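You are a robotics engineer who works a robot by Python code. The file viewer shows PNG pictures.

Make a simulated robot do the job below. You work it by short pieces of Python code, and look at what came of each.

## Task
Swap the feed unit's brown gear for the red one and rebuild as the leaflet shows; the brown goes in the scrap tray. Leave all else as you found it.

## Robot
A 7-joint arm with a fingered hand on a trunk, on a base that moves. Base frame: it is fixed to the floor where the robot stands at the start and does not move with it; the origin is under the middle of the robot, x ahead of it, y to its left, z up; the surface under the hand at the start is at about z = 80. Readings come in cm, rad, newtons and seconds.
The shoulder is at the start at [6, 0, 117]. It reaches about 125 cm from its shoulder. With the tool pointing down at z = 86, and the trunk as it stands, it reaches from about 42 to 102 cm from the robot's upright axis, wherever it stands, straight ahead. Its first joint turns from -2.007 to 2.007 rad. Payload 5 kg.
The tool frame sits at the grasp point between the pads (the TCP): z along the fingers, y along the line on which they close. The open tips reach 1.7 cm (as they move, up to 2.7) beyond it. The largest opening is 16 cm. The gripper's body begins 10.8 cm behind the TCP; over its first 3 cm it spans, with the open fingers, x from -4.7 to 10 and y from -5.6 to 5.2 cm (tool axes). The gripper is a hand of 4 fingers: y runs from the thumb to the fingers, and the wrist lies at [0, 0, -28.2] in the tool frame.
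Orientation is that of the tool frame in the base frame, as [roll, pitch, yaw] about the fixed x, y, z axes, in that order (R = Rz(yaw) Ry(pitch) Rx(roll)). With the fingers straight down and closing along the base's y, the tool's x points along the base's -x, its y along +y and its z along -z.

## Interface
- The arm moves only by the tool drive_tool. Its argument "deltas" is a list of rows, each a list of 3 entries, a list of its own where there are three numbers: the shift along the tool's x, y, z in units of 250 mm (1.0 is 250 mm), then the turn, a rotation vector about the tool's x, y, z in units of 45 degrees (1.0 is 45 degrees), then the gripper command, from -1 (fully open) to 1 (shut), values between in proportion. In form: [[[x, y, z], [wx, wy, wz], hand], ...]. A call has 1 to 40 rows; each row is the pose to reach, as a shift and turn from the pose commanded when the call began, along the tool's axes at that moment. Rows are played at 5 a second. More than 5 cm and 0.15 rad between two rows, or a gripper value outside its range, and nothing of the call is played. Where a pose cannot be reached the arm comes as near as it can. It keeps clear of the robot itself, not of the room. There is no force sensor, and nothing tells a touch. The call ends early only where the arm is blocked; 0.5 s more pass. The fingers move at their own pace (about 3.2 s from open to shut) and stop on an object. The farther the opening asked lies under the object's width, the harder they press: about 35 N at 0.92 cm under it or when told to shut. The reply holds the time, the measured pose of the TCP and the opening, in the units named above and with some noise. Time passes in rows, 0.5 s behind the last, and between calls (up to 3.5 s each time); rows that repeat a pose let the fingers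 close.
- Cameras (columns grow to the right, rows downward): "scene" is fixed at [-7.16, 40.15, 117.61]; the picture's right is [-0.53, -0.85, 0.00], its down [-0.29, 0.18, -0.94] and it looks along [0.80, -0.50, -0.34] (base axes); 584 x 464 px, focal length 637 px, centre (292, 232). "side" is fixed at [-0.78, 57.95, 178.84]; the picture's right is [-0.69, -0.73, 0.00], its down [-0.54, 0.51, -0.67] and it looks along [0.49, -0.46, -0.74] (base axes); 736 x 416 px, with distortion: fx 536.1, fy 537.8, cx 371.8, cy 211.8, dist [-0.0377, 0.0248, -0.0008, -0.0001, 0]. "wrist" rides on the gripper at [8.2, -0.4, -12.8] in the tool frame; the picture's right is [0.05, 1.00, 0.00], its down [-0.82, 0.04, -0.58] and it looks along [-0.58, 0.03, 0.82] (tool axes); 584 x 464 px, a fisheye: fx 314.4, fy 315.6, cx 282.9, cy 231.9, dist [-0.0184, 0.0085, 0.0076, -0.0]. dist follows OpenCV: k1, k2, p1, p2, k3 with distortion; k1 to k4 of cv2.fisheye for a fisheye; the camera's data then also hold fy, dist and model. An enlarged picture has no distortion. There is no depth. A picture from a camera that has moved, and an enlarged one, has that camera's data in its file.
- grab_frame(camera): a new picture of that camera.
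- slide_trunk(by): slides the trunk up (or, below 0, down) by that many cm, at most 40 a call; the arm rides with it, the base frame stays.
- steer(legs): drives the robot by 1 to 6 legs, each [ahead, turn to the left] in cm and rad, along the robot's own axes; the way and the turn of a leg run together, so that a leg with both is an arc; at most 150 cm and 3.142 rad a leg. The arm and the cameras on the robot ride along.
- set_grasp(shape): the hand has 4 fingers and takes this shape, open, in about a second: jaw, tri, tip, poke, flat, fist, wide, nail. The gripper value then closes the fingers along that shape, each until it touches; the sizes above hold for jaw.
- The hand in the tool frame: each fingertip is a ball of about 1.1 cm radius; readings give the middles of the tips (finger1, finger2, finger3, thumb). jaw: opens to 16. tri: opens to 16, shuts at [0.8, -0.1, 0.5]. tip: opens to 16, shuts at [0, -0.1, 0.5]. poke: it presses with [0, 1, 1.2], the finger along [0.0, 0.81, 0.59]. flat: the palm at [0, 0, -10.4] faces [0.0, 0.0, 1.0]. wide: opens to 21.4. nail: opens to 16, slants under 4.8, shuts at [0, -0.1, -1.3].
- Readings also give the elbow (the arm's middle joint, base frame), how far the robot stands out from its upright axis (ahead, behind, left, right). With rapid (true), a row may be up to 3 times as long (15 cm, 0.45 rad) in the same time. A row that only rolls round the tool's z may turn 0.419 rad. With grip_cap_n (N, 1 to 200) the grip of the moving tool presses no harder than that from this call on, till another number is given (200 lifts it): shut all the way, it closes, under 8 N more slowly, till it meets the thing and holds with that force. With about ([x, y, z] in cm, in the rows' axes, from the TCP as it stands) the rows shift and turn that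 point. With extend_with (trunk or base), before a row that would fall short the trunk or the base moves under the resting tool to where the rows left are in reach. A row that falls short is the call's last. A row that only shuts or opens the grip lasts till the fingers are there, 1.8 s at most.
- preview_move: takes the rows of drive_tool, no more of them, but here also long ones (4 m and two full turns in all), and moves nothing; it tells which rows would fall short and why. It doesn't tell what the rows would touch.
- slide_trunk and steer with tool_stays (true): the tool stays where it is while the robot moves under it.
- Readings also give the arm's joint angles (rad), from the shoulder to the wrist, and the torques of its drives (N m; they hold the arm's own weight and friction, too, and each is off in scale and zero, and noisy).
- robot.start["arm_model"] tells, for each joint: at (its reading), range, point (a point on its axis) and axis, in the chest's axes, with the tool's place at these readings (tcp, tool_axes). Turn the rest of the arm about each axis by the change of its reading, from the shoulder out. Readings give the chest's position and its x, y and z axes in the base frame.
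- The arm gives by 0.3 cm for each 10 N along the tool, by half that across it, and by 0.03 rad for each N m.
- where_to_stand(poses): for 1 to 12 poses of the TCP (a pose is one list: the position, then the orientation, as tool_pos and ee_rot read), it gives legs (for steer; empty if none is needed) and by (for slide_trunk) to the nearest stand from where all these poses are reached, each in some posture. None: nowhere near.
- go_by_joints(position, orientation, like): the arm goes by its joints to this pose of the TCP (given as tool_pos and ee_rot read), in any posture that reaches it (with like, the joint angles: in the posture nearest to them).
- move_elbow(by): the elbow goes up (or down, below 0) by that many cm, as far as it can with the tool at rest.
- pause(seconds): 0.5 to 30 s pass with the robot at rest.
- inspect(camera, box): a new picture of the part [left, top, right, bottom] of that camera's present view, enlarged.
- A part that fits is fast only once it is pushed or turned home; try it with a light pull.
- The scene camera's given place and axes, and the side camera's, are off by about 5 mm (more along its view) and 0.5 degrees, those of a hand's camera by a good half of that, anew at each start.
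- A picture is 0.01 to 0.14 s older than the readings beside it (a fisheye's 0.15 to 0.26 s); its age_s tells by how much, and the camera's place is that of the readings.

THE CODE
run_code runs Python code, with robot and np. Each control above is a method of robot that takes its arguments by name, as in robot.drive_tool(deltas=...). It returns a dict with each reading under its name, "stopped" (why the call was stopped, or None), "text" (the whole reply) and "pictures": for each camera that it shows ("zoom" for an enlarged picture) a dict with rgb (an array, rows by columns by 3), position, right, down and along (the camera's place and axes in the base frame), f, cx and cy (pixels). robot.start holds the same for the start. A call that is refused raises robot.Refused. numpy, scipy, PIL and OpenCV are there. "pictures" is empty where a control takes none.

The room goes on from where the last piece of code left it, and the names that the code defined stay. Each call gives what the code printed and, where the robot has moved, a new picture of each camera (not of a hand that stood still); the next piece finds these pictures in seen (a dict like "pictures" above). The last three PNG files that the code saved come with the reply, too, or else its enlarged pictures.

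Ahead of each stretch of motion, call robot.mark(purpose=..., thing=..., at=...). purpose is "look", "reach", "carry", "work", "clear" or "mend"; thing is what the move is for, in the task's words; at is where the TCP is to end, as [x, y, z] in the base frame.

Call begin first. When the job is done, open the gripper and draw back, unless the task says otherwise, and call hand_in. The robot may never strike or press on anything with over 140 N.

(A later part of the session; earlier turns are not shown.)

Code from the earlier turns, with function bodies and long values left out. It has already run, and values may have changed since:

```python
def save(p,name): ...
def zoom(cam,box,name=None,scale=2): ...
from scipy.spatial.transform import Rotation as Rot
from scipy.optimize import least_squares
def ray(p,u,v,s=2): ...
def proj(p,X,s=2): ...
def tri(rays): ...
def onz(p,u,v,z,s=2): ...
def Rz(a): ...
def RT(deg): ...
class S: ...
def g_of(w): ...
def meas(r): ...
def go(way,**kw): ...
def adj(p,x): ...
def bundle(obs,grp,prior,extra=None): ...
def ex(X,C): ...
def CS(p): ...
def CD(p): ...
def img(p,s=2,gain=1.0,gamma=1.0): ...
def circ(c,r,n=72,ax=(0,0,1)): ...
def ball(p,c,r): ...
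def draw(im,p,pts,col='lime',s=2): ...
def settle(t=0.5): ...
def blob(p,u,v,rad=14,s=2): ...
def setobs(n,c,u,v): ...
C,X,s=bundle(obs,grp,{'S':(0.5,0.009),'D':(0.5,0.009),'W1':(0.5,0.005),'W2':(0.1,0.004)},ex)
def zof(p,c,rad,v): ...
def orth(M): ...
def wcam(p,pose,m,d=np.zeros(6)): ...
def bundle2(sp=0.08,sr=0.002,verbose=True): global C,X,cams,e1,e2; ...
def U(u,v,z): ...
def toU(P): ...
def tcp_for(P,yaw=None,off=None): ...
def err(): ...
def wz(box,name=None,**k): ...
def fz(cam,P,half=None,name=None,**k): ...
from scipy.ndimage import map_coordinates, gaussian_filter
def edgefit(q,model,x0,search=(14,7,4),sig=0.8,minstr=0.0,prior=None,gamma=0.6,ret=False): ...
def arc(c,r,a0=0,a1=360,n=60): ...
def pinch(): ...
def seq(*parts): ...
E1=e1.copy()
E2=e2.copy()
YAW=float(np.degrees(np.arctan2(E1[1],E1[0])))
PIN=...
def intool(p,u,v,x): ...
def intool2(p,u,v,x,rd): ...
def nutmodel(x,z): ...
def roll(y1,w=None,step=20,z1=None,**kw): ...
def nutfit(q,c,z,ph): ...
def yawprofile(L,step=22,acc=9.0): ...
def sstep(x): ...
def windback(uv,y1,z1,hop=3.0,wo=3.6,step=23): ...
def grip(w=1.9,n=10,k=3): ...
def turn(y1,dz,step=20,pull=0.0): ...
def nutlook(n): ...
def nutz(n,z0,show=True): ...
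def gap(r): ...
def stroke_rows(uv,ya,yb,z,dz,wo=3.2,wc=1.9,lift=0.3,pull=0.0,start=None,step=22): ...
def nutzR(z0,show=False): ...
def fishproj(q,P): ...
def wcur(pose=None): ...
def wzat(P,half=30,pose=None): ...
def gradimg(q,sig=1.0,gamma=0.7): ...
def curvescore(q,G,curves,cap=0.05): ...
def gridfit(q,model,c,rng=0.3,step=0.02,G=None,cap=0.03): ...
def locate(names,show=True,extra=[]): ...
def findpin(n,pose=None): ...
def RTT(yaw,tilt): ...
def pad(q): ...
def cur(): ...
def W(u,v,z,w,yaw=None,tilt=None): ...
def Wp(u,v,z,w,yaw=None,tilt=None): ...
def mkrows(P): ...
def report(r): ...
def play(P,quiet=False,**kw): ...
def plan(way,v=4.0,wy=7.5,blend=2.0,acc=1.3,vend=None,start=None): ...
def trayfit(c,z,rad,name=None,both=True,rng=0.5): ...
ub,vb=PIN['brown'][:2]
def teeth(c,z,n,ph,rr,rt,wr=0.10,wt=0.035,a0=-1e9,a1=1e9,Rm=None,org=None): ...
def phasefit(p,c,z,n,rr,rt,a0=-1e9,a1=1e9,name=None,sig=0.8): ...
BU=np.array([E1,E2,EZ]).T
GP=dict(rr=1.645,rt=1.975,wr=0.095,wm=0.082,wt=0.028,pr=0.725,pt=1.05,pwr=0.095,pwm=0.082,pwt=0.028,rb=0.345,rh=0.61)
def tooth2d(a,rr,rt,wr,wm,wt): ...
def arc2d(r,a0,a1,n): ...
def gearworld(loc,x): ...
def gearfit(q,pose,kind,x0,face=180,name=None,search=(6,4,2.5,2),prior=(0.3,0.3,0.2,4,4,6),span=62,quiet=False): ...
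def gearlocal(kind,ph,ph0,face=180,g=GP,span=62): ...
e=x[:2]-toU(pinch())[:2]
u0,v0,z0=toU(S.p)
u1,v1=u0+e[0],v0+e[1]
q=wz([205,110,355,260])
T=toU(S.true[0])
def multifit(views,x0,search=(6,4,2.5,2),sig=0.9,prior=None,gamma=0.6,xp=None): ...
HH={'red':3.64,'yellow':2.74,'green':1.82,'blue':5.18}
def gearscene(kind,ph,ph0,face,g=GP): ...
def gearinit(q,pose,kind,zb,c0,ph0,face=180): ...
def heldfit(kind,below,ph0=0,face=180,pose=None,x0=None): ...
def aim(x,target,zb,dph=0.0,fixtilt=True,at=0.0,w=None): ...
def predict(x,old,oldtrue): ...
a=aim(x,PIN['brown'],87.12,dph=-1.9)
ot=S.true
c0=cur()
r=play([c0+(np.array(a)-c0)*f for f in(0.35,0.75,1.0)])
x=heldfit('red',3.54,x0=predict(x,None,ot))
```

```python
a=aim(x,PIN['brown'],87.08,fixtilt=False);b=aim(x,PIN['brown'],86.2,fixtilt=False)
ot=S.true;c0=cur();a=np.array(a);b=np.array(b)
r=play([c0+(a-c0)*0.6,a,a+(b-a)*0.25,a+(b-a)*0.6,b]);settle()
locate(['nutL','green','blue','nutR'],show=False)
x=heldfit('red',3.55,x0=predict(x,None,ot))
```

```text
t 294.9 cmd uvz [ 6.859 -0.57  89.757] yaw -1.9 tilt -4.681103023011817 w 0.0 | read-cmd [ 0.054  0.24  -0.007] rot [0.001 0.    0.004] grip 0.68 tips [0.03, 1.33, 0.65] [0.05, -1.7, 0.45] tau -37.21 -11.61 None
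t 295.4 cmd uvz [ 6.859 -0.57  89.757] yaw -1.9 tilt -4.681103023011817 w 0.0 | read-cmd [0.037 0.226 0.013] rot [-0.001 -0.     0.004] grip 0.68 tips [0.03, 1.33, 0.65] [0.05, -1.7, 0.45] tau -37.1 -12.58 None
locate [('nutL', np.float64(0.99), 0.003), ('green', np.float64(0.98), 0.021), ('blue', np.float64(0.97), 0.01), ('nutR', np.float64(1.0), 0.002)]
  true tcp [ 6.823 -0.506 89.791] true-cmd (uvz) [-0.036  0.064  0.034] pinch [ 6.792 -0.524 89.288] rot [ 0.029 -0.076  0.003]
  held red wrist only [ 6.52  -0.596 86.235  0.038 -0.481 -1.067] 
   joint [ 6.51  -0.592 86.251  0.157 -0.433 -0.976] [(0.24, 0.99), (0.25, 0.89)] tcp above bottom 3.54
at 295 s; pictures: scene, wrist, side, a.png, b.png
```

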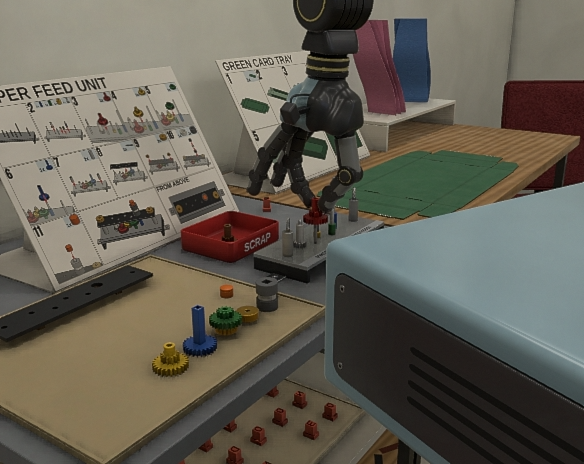

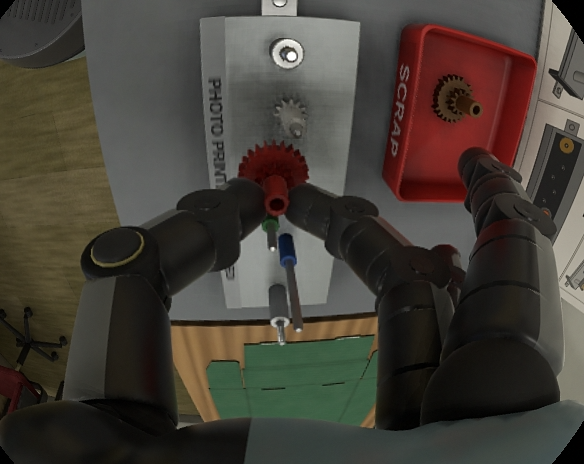

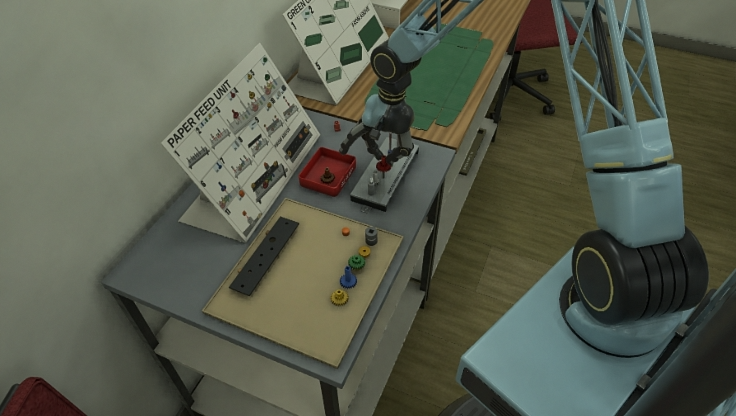

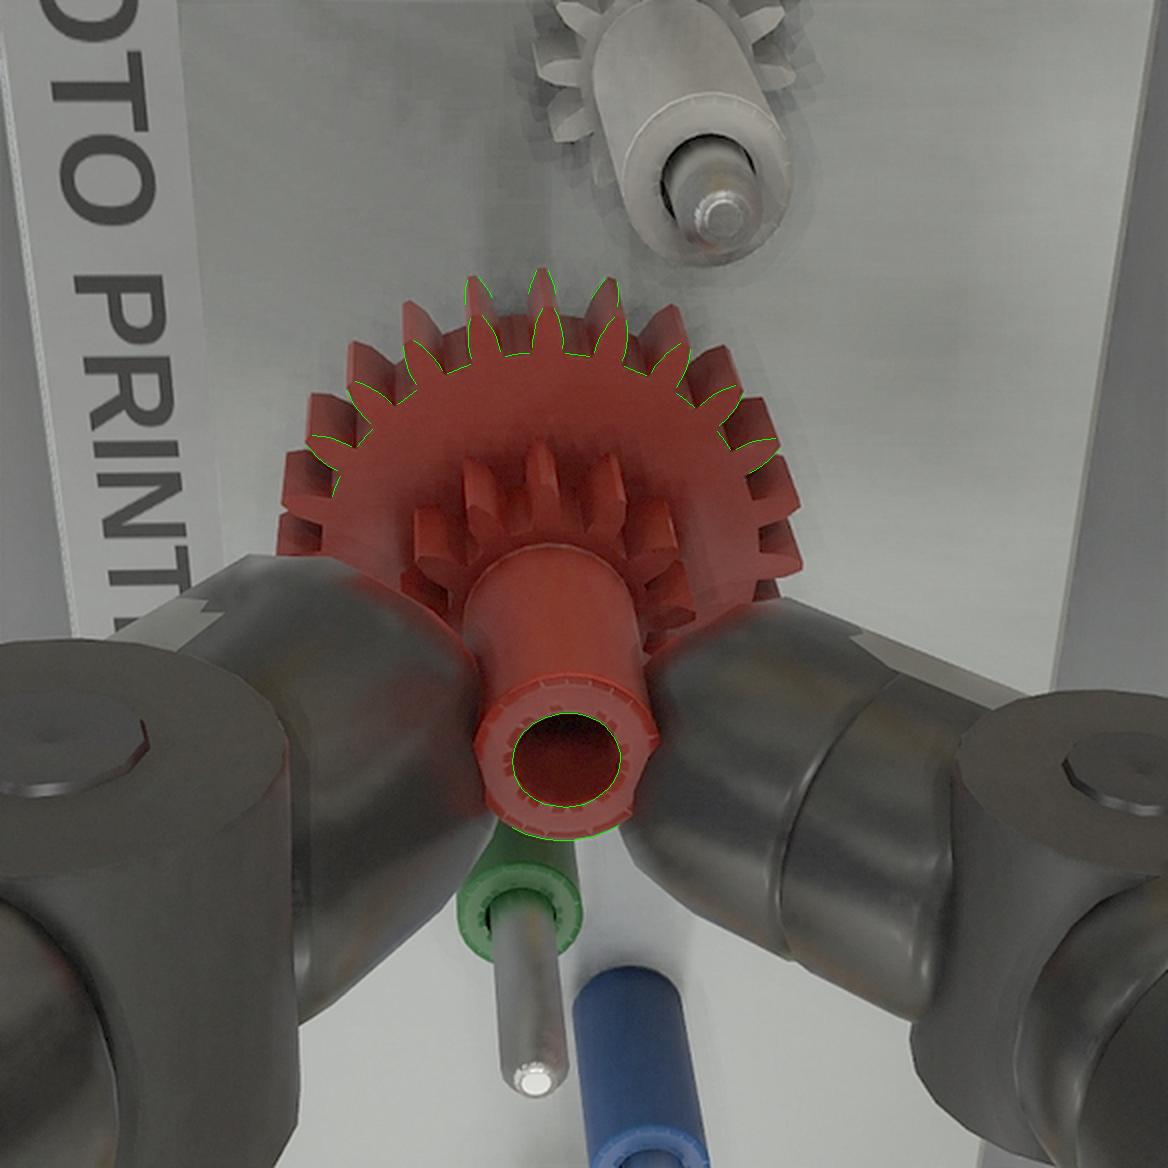

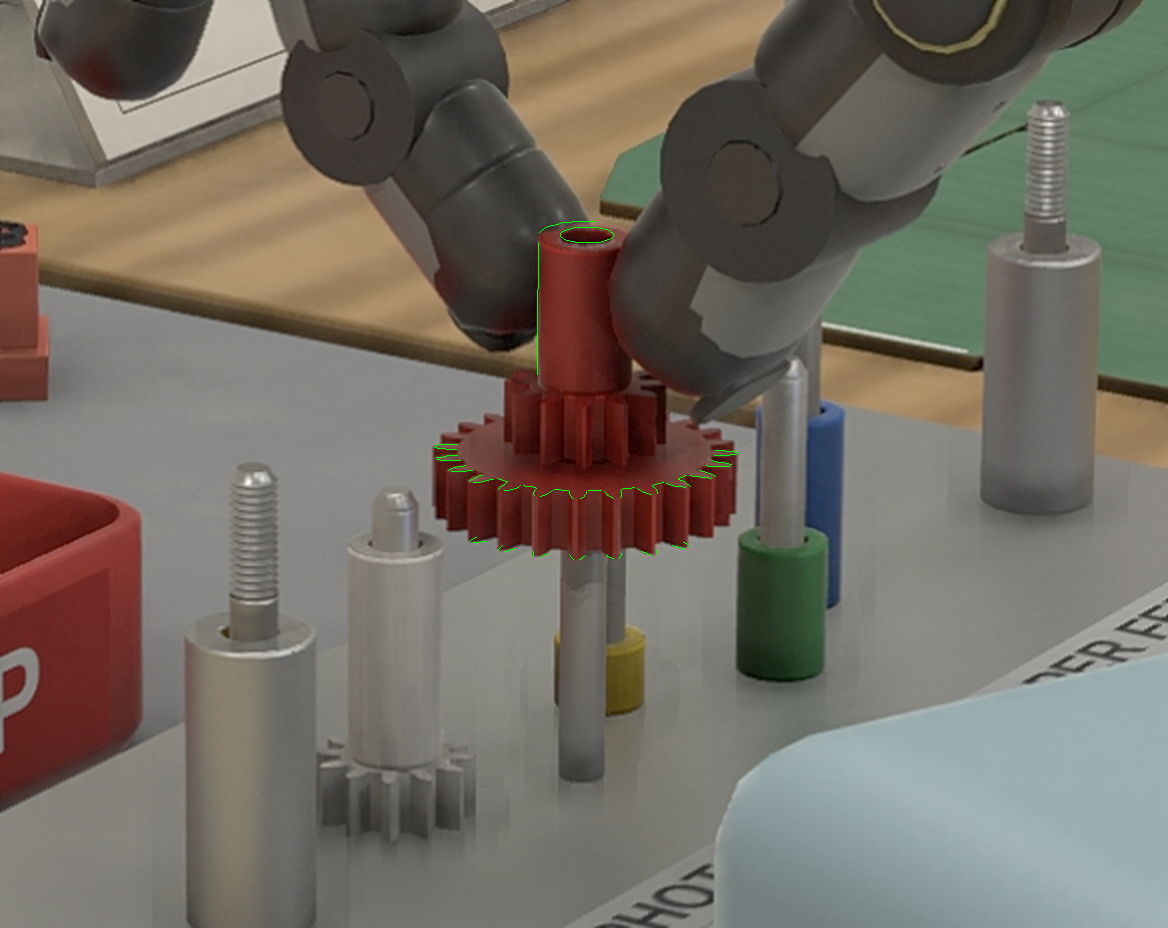

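```python
b=np.array(aim(x,PIN['brown'],82.71,fixtilt=False,at=2.5));ot=S.true;c0=cur()
m=b.copy();m[2]=c0[2]-0.7
r=go([m,b],v=0.7,acc=0.25,blend=0.1,vend=0.08);settle()
locate(['nutL','white','yellow','green','blue'],show=False)
x=heldfit('red',3.55,x0=predict(x,None,ot))
```

```text
t 297.6 cmd uvz [ 6.821 -0.59  86.216] yaw -1.9 tilt -4.681103023011817 w 0.0 | read-cmd [-0.124  0.19  -0.116] rot [0.001 0.    0.004] grip 0.72 tips [0.03, 1.33, 0.65] [0.05, -1.7, 0.45] tau -38.0 -10.74 None
t 298.1 cmd uvz [ 6.821 -0.59  86.216] yaw -1.9 tilt -4.681103023011817 w 0.0 | read-cmd [-0.124  0.19  -0.096] rot [0.001 0.    0.004] grip 0.72 tips [0.03, 1.33, 0.65] [0.05, -1.7, 0.45] tau -37.96 -9.55 None
locate [('nutL', np.float64(0.99), 0.004), ('white', np.float64(0.87), 0.005), ('yellow', np.float64(1.0), 0.012), ('green', np.float64(1.0), 0.009), ('blue', np.float64(0.87), 0.013)]
  true tcp [ 6.742 -0.535 86.209] true-cmd (uvz) [-0.079  0.055 -0.007] pinch [ 6.711 -0.553 85.706] rot [ 0.031 -0.076  0.004]
  held red wrist only [ 6.399 -0.624 82.669 -0.04   0.027 -1.367] 
   joint [ 6.386 -0.611 82.691  0.207  0.054 -1.09 ] [(0.26, 0.87), (0.25, 0.88)] tcp above bottom 3.518
at 298 s; pictures: scene, wrist, side, a.png, b.png
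```

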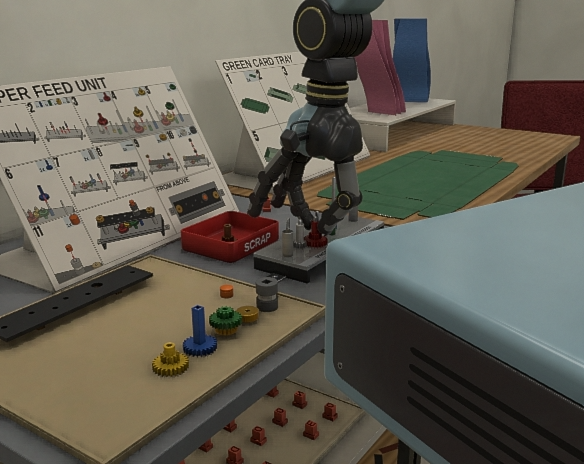

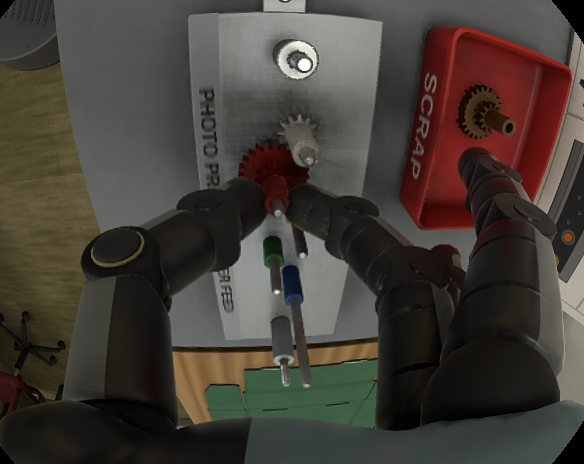

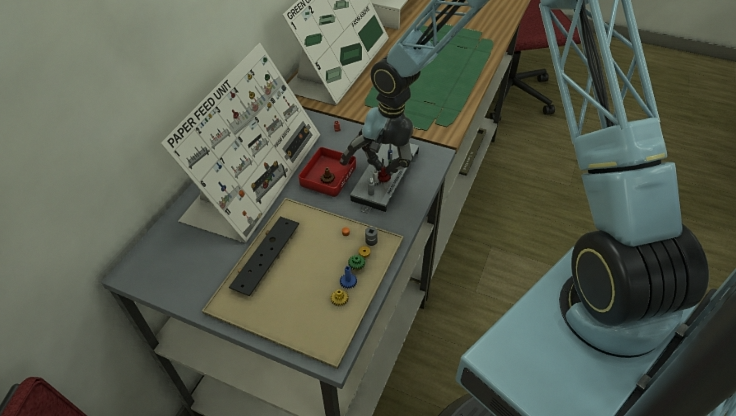

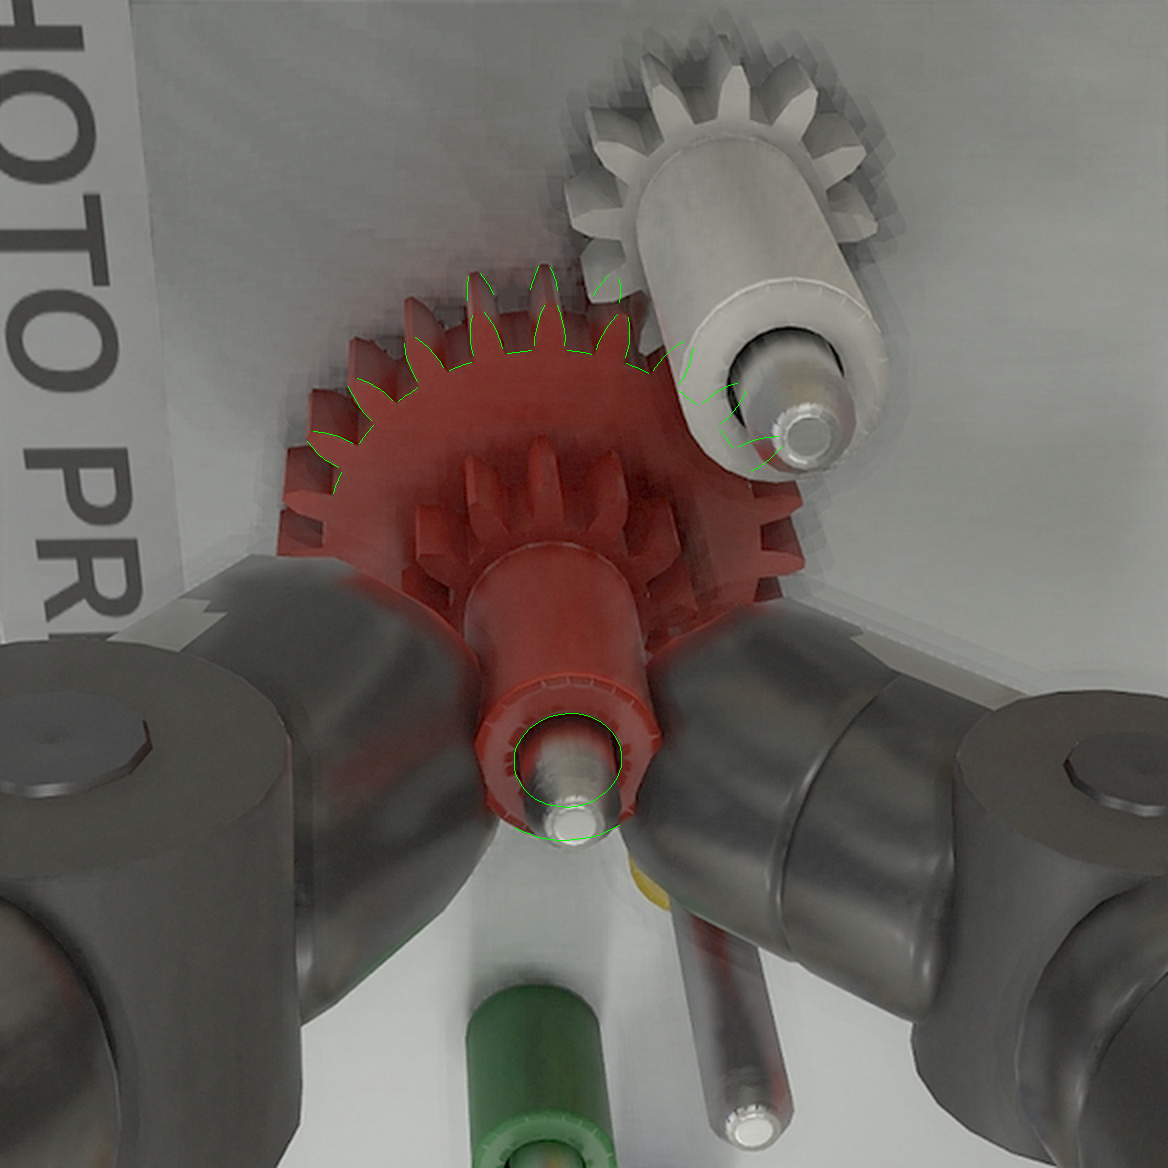

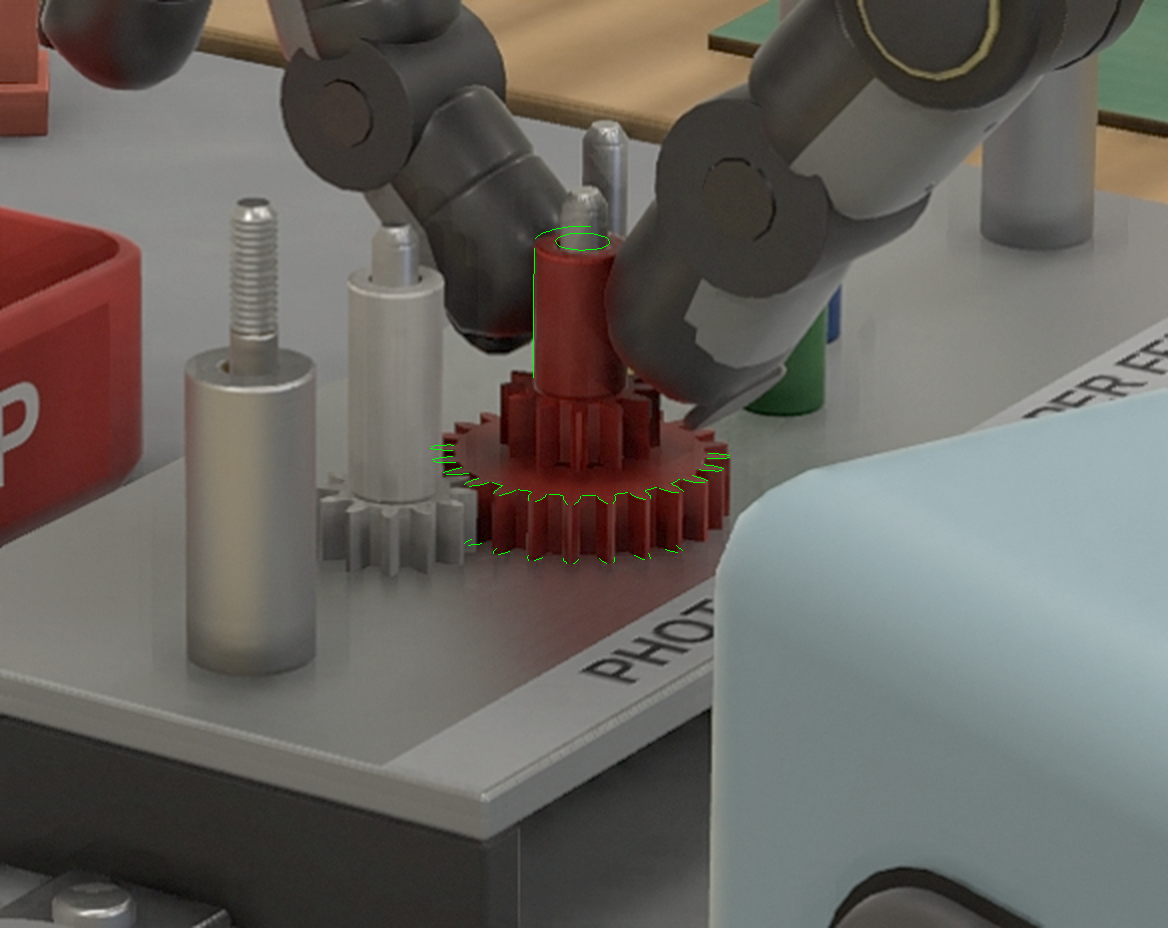

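```python
def release(ws=(1.2,2.2,2.6),dz=-0.02):
    c=cur();rows=[]
    for w in ws:
        q=c.copy();q[4]=w;q[2]+=dz;rows.append(q)
    return play(rows,quiet=True)
u0,v0,z0=toU(S.p)
robot.mark(purpose='clear',thing='red gear',at=[float(a) for a in U(u0,v0,91)])
release();y0=S.yaw;t0=S.tilt;TILT=-5.3
robot.mark(purpose='reach',thing='yellow gear',at=[float(a) for a in U(-30.0,-5.5,84.08)])
r=go([W(u0,v0,93.0,2.6,y0,t0),Wp(-30.04,-5.51,91.5,2.7),Wp(-30.04,-5.51,84.08,2.6)],v=4.0,blend=3.0,acc=1.0,vend=0.5);settle()
q=wz([205,110,355,260]);pose=meas(S.last)
x0=gearinit(q,pose,'yellow',80.85,(-30.04,-5.51),1)
x=gearfit(q,pose,'yellow',[x0[0],x0[1],80.85,0,0,x0[5]],name='a.png',search=(6,4,2.5,2),prior=(.3,.3,.03,.3,.3,3),span=85)
print('pinch',toU(pinch()))
p=fz('scene',U(6.5,-0.6,84.5),name='b.png',gamma=0.7)
```

```text
t 304.3 cmd uvz [-30.01   -5.496  84.08 ] yaw 0.0 tilt -5.3 w 2.6 | read-cmd [-0.058 -0.076  0.03 ] rot [-0.002  0.    -0.001] grip 2.48 tips [0.07, 2.36, 0.64] [0.03, -2.5, 0.41] tau -30.82 -5.01 None
t 304.8 cmd uvz [-30.01   -5.496  84.08 ] yaw 0.0 tilt -5.3 w 2.6 | read-cmd [-0.054 -0.067  0.04 ] rot [-0.004 -0.001 -0.001] grip 2.47 tips [0.07, 2.36, 0.64] [0.03, -2.5, 0.41] tau -29.67 -6.8 None
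  gearfit yellow [-30.031  -5.504  80.823   0.086  -0.411   1.255] 0.24 0.98
pinch [-30.092  -5.578  83.616]
at 305 s; pictures: scene, wrist, side, a.png, b.png
```

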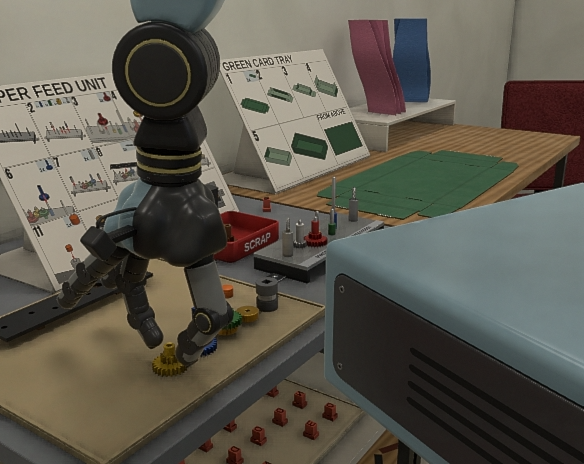

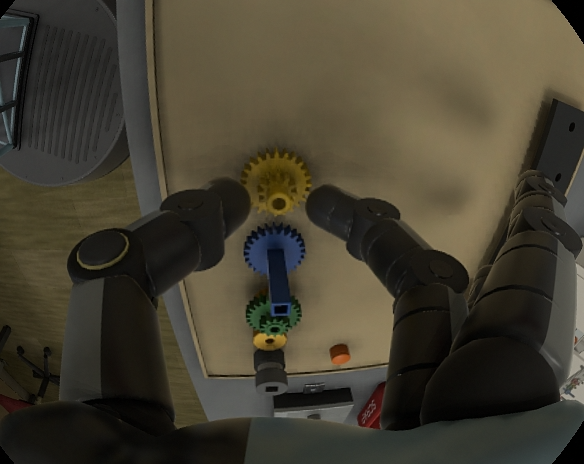

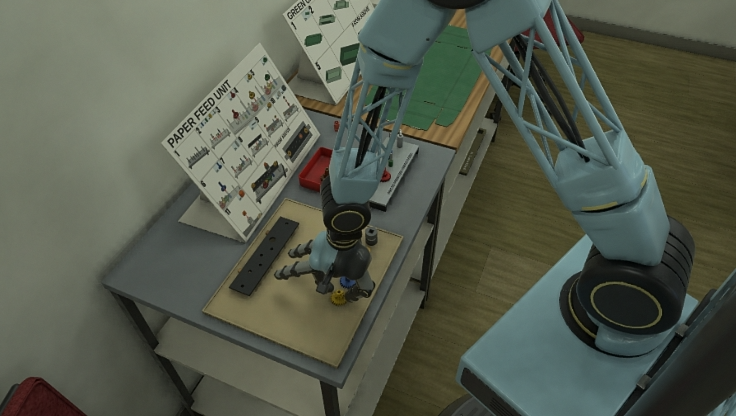

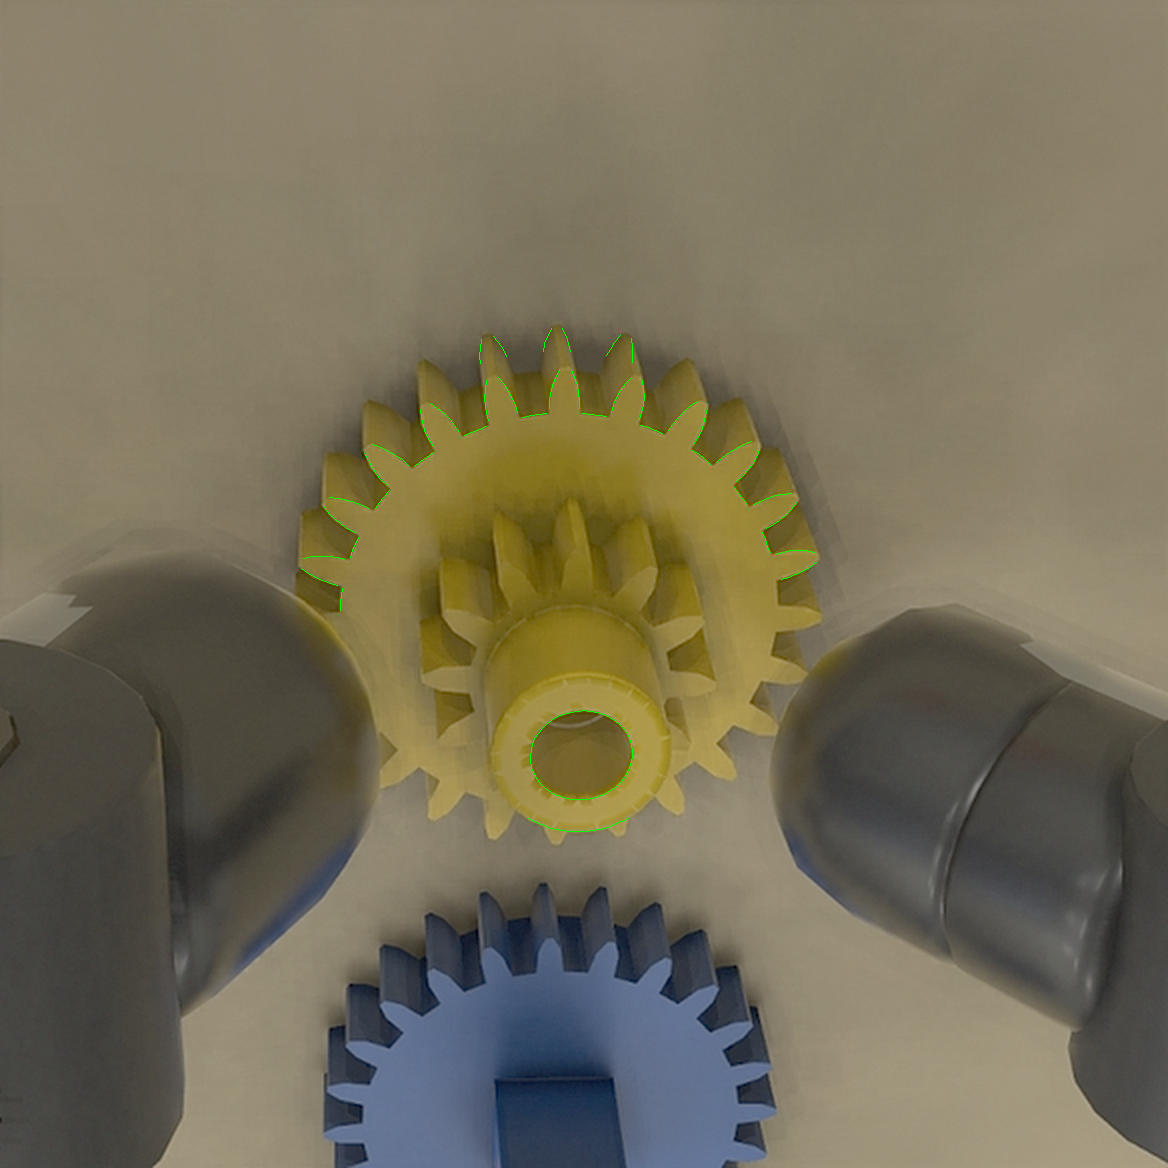

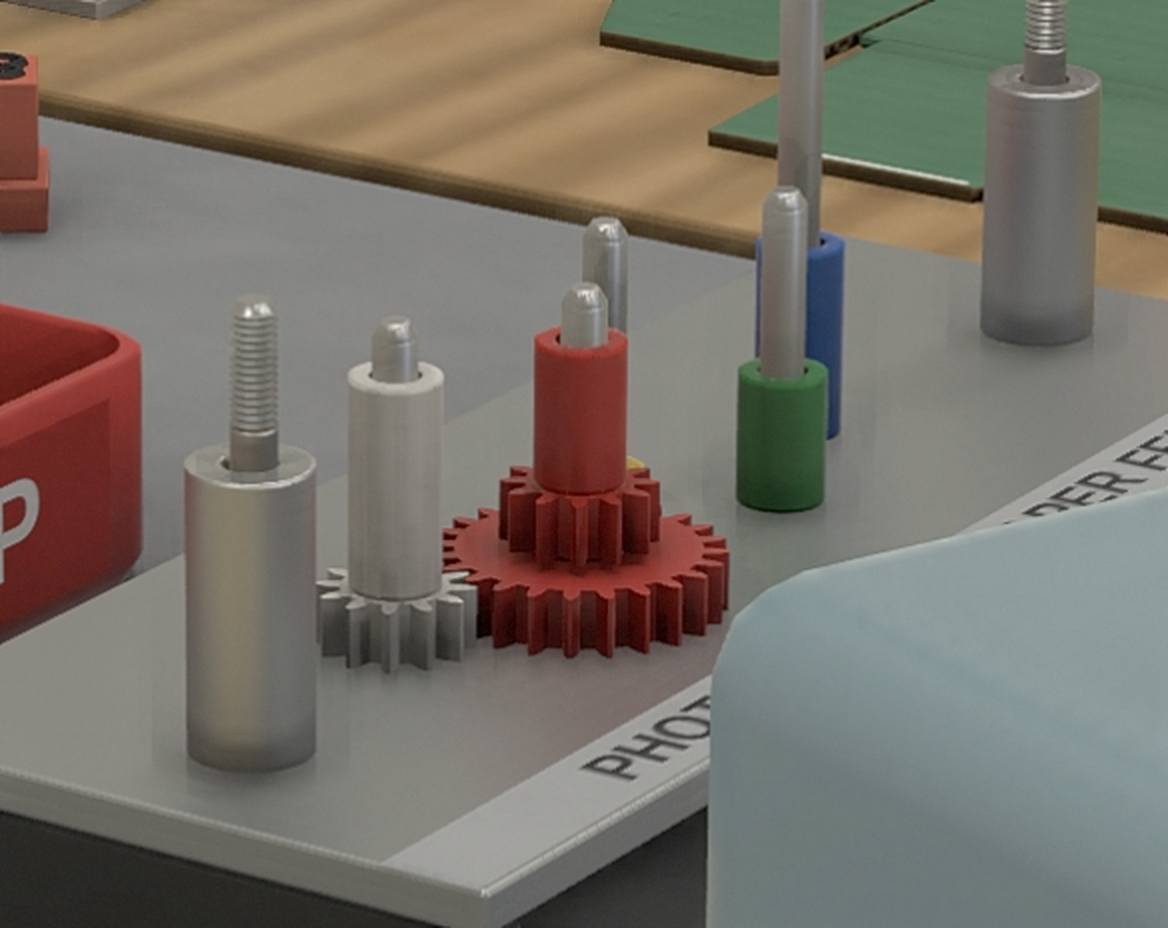

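```python
def pinfit(c,z,cams=('scene','side'),name=None):
    out=[]
    for cam in cams:
        p=fz(cam,U(c[0],c[1],z));d=toU(p['position'])[:2]-np.array(c);fs=np.degrees(np.arctan2(d[1],d[0]))%360
        def mod(y,ph0):
            o=[]
            for k in range(12):
                if abs((ph0+30*k-fs+180)%360-180)<100: o+=[np.c_[t,np.zeros(len(t))] for t in tooth2d(y[2]+30*k,GP['pr'],GP['pt'],GP['pwr'],GP['pwm'],GP['pwt'])]
            return gearworld(o,[y[0],y[1],z,0,0])
        G=gradimg(p,0.8);phs=np.arange(-15,15,0.5);ph=phs[int(np.argmax([curvescore(p,G,mod([*c,a],a),0.03) for a in phs]))]
        y,st=multifit([(p,lambda y:mod(y,ph),1)],[*c,ph],search=(2.5,2),prior=(.02,.02,3),sig=0.7);out.append((np.round(y,3),st))
        if name:
            im=img(p,gamma=0.7)
            for a in mod(y,ph): draw(im,p,a)
            im.save(name+cam+'.png')
    print('pinion',out);return out
def meshphase(c1,ph1,c2):
    th=np.degrees(np.arctan2(c2[1]-c1[1],c2[0]-c1[0]));a=((ph1-th)/30.0)
    b=-(a+0.5);return (th+180+b*15+7.5)%15-7.5
o=pinfit((6.42,-0.62),84.38,name='p');print([meshphase(PIN['brown'],a[0][2],PIN['yellow']) for a in o],meshphase(PIN['white'],-2,PIN['brown']))
u0,v0,z0=toU(S.p);v1=v0+0.04
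r=play([W(u0,v1,z0-.07,2.2),W(u0,v1,z0-.1,1.6),W(u0,v1,z0-.1,0.8),W(u0,v1,z0-.1,0.0),W(u0,v1,z0-.1,0.0)],grip_cap_n=11)
print(gap(r));assert 2.8<gap(r)<3.3
uy,vy=PIN['yellow'][:2]
robot.mark(purpose='carry',thing='yellow gear',at=[float(a) for a in U(uy,vy,86.7)])
r=go([W(u0,v1,92.5,0),W(-8,-2.0,93.8,0),Wp(uy+0.05,vy,93.6,0),Wp(uy+0.05,vy,90.6,0)],v=4.0,blend=3.0,acc=0.9,vend=0.5)
settle()
locate(['nutL','white','brown','blue','nutR'])
x=heldfit('yellow',3.1,1)
```

```text
pinion [(array([ 6.456, -0.566,  1.047]), [(0.23, 0.98)]), (array([ 6.416, -0.565,  2.973]), [(0.3, 0.86)])]
[np.float64(2.231733967928591), np.float64(1.268733967928597)] -1.5559571523453712
t 307.1 cmd uvz [-30.01   -5.456  83.98 ] yaw 0.0 tilt -5.3 w 0.0 | read-cmd [-0.094 -0.024 -0.17 ] rot [-0.004 -0.001 -0.001] grip 1.21 tips [0.0, 1.35, 0.49] [0.0, -1.53, 0.31] tau -30.31 -7.01 None
2.88
t 311.3 cmd uvz [ 8.984  0.634 90.6  ] yaw 0.0 tilt -5.3 w 0.0 | read-cmd [-0.044  0.177  0.02 ] rot [-0.     0.001 -0.003] grip 1.15 tips [0.02, 1.29, 0.51] [0.0, -1.53, 0.31] tau -36.49 -11.43 None
t 311.8 cmd uvz [ 8.984  0.634 90.6  ] yaw 0.0 tilt -5.3 w 0.0 | read-cmd [-0.084  0.184  0.02 ] rot [-0.     0.001 -0.001] grip 1.15 tips [0.02, 1.29, 0.51] [0.0, -1.53, 0.31] tau -36.64 -10.37 None
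locate [('white', np.float64(0.91), 0.013), ('brown', np.float64(0.79), 0.074), ('blue', np.float64(1.0), 0.003), ('nutR', np.float64(1.0), 0.005)]
  true tcp [ 8.934  0.683 90.498] true-cmd (uvz) [-0.05   0.049 -0.102] pinch [ 8.903  0.668 89.994] rot [ 0.037 -0.083 -0.001]
  held yellow wrist only [ 8.973  0.758 87.442  1.851 -0.341  1.557] 
   joint [ 8.94   0.76  87.499  2.123 -0.165  1.671] [(0.26, 0.88), (0.43, 0.83)] tcp above bottom 2.998
at 312 s; pictures: scene, wrist, side, pins.png, a.png, b.png
```

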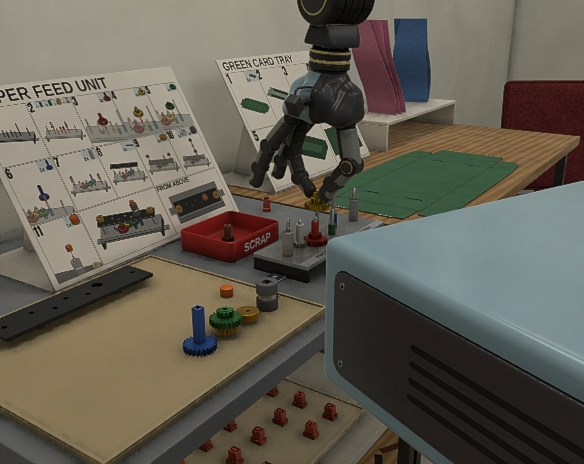

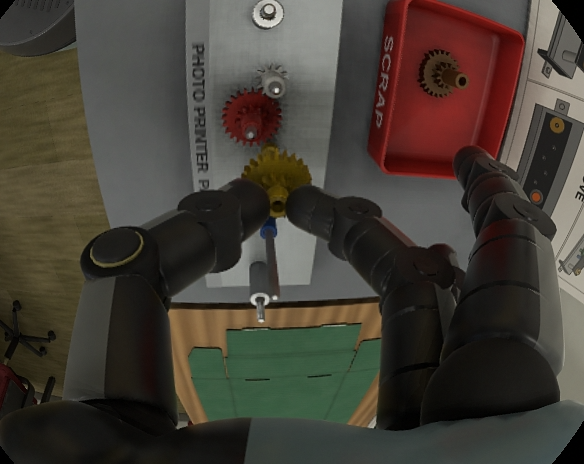

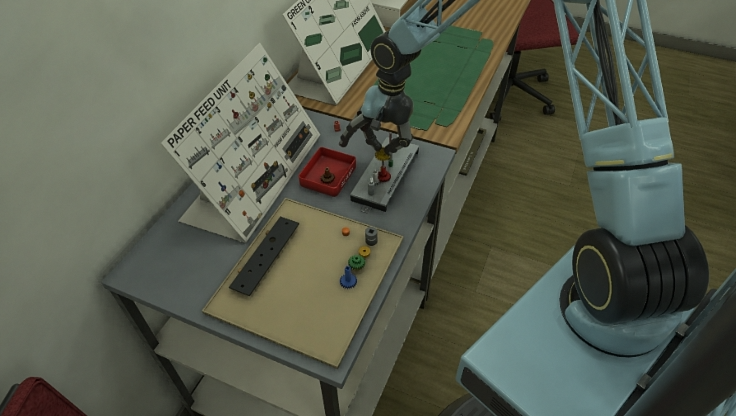

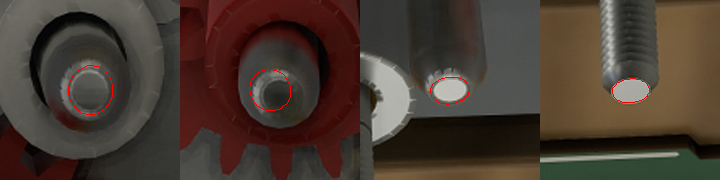

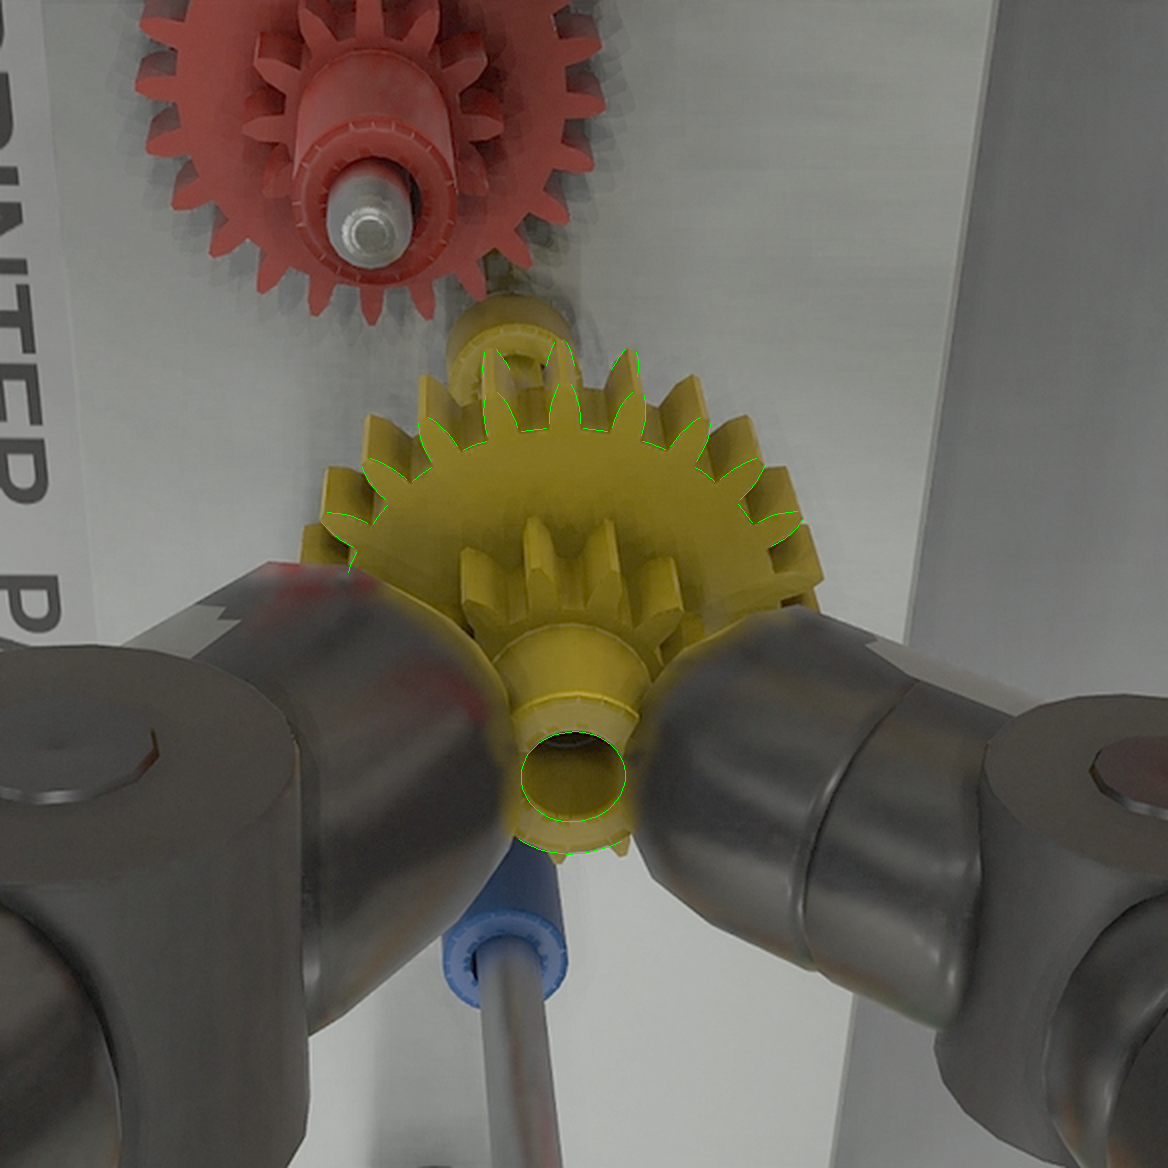

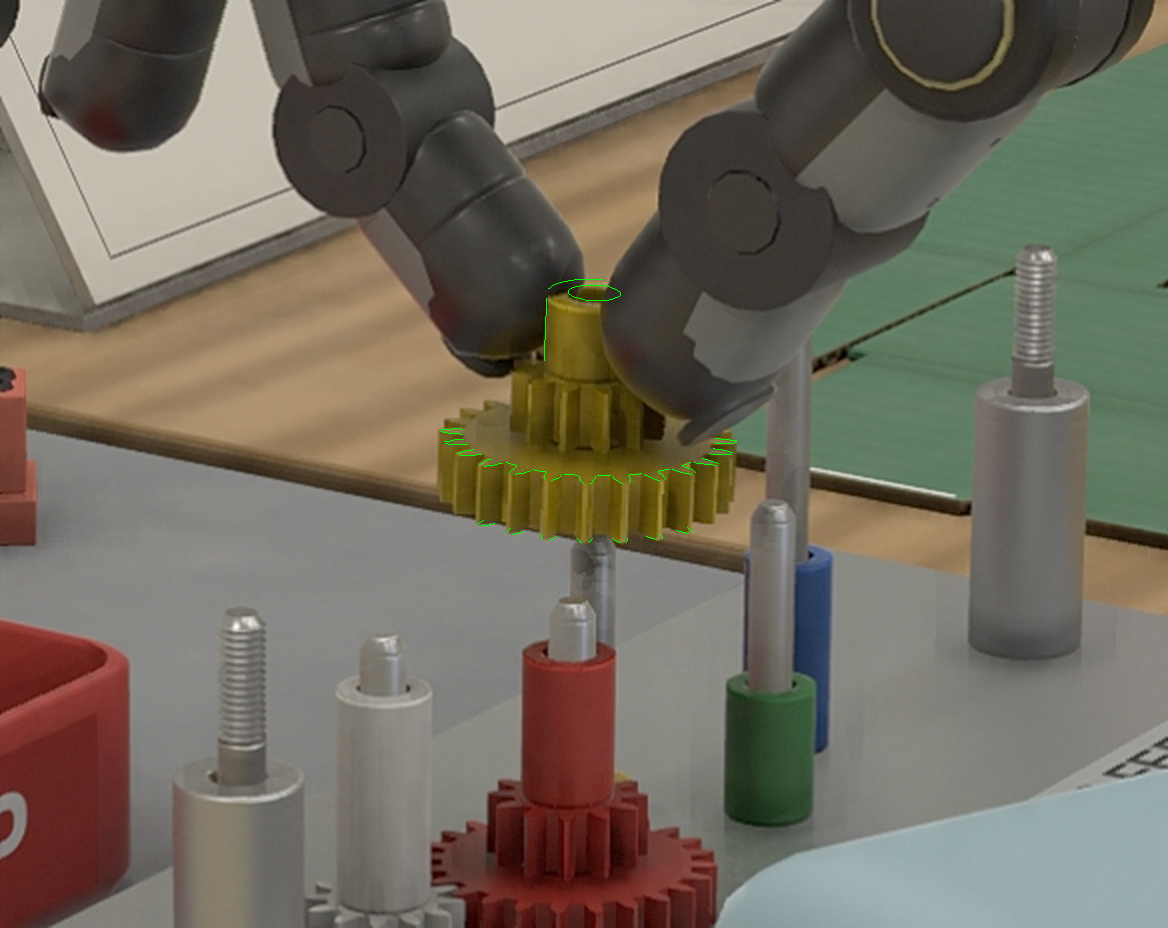

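```python
def loc2(names,show=False):
    return locate(names,show=show)
a=aim(x,PIN['yellow'],87.12,dph=0.0);print(toU(a[:3]),a[3]-YAW,a[5]);TILT=a[5]
ot=S.true;c0=cur();r=play([c0+(np.array(a)-c0)*f for f in(0.35,0.75,1.0)]);settle()
locate(['white','brown','blue','nutR'],show=False)
x=heldfit('yellow',3.02,x0=predict(x,None,ot))
e=x[:2]-np.array(PIN['yellow'][:2]);print('off',e)
if np.abs(e).max()<0.25:
    a=np.array(aim(x,PIN['yellow'],87.08,fixtilt=False));b=np.array(aim(x,PIN['yellow'],86.2,fixtilt=False))
    ot=S.true;c0=cur()
    r=play([c0+(a-c0)*0.6,a,a+(b-a)*0.25,a+(b-a)*0.6,b]);settle()
    locate(['white','brown','blue','nutR'],show=False)
    x=heldfit('yellow',3.02,x0=predict(x,None,ot))
```

```text
[ 8.948  0.605 90.222] 0.0 -3.1765552265257986
t 312.7 cmd uvz [ 8.948  0.605 90.222] yaw 0.0 tilt -3.1765552265257986 w 0.0 | read-cmd [0.026 0.159 0.008] rot [ 0.004 -0.003 -0.001] grip 1.15 tips [0.02, 1.29, 0.51] [0.0, -1.53, 0.31] tau -37.4 -10.3 None
t 313.2 cmd uvz [ 8.948  0.605 90.222] yaw 0.0 tilt -3.1765552265257986 w 0.0 | read-cmd [ 0.013  0.153 -0.022] rot [ 0.004 -0.002 -0.001] grip 1.15 tips [0.02, 1.29, 0.51] [0.0, -1.53, 0.31] tau -37.86 -10.72 None
locate [('white', np.float64(0.91), 0.017), ('brown', np.float64(0.77), 0.015), ('blue', np.float64(1.0), 0.005), ('nutR', np.float64(1.0), 0.005)]
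  true tcp [ 8.896  0.704 90.25 ] true-cmd (uvz) [-0.051  0.1    0.029] pinch [ 8.865  0.673 89.748] rot [ 0.025 -0.052 -0.   ]
  held yellow wrist only [ 8.911  0.671 87.246 -0.092 -0.427  1.431] 
   joint [ 8.905  0.675 87.23   0.016 -0.01   1.479] [(0.26, 0.85), (0.29, 0.85)] tcp above bottom 3.02
off [0.001 0.055]
t 314.5 cmd uvz [ 8.947  0.55  89.191] yaw 0.0 tilt -3.1765552265257986 w 0.0 | read-cmd [ 0.01   0.199 -0.171] rot [ 0.004 -0.002 -0.001] grip 1.15 tips [0.02, 1.29, 0.51] [0.0, -1.53, 0.31] tau -38.7 -11.59 None
t 315.0 cmd uvz [ 8.947  0.55  89.191] yaw 0.0 tilt -3.1765552265257986 w 0.0 | read-cmd [ 0.019  0.196 -0.161] rot [ 0.004 -0.002 -0.001] grip 1.15 tips [0.02, 1.29, 0.51] [0.0, -1.53, 0.31] tau -38.35 -10.38 None
locate [('white', np.float64(0.9), 0.012), ('brown', np.float64(0.74), 0.066), ('blue', np.float64(1.0), 0.006), ('nutR', np.float64(1.0), 0.004)]
  true tcp [ 8.923  0.644 89.166] true-cmd (uvz) [-0.024  0.094 -0.025] pinch [ 8.892  0.613 88.663] rot [ 0.025 -0.052 -0.001]
  held yellow wrist only [ 8.939  0.618 86.144  0.018 -0.248  1.541] 
   joint [ 8.924  0.618 86.165  0.1   -0.069  1.526] [(0.25, 0.88), (0.26, 0.87)] tcp above bottom 3.001
at 315 s; pictures: scene, wrist, side, a.png, b.png
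```

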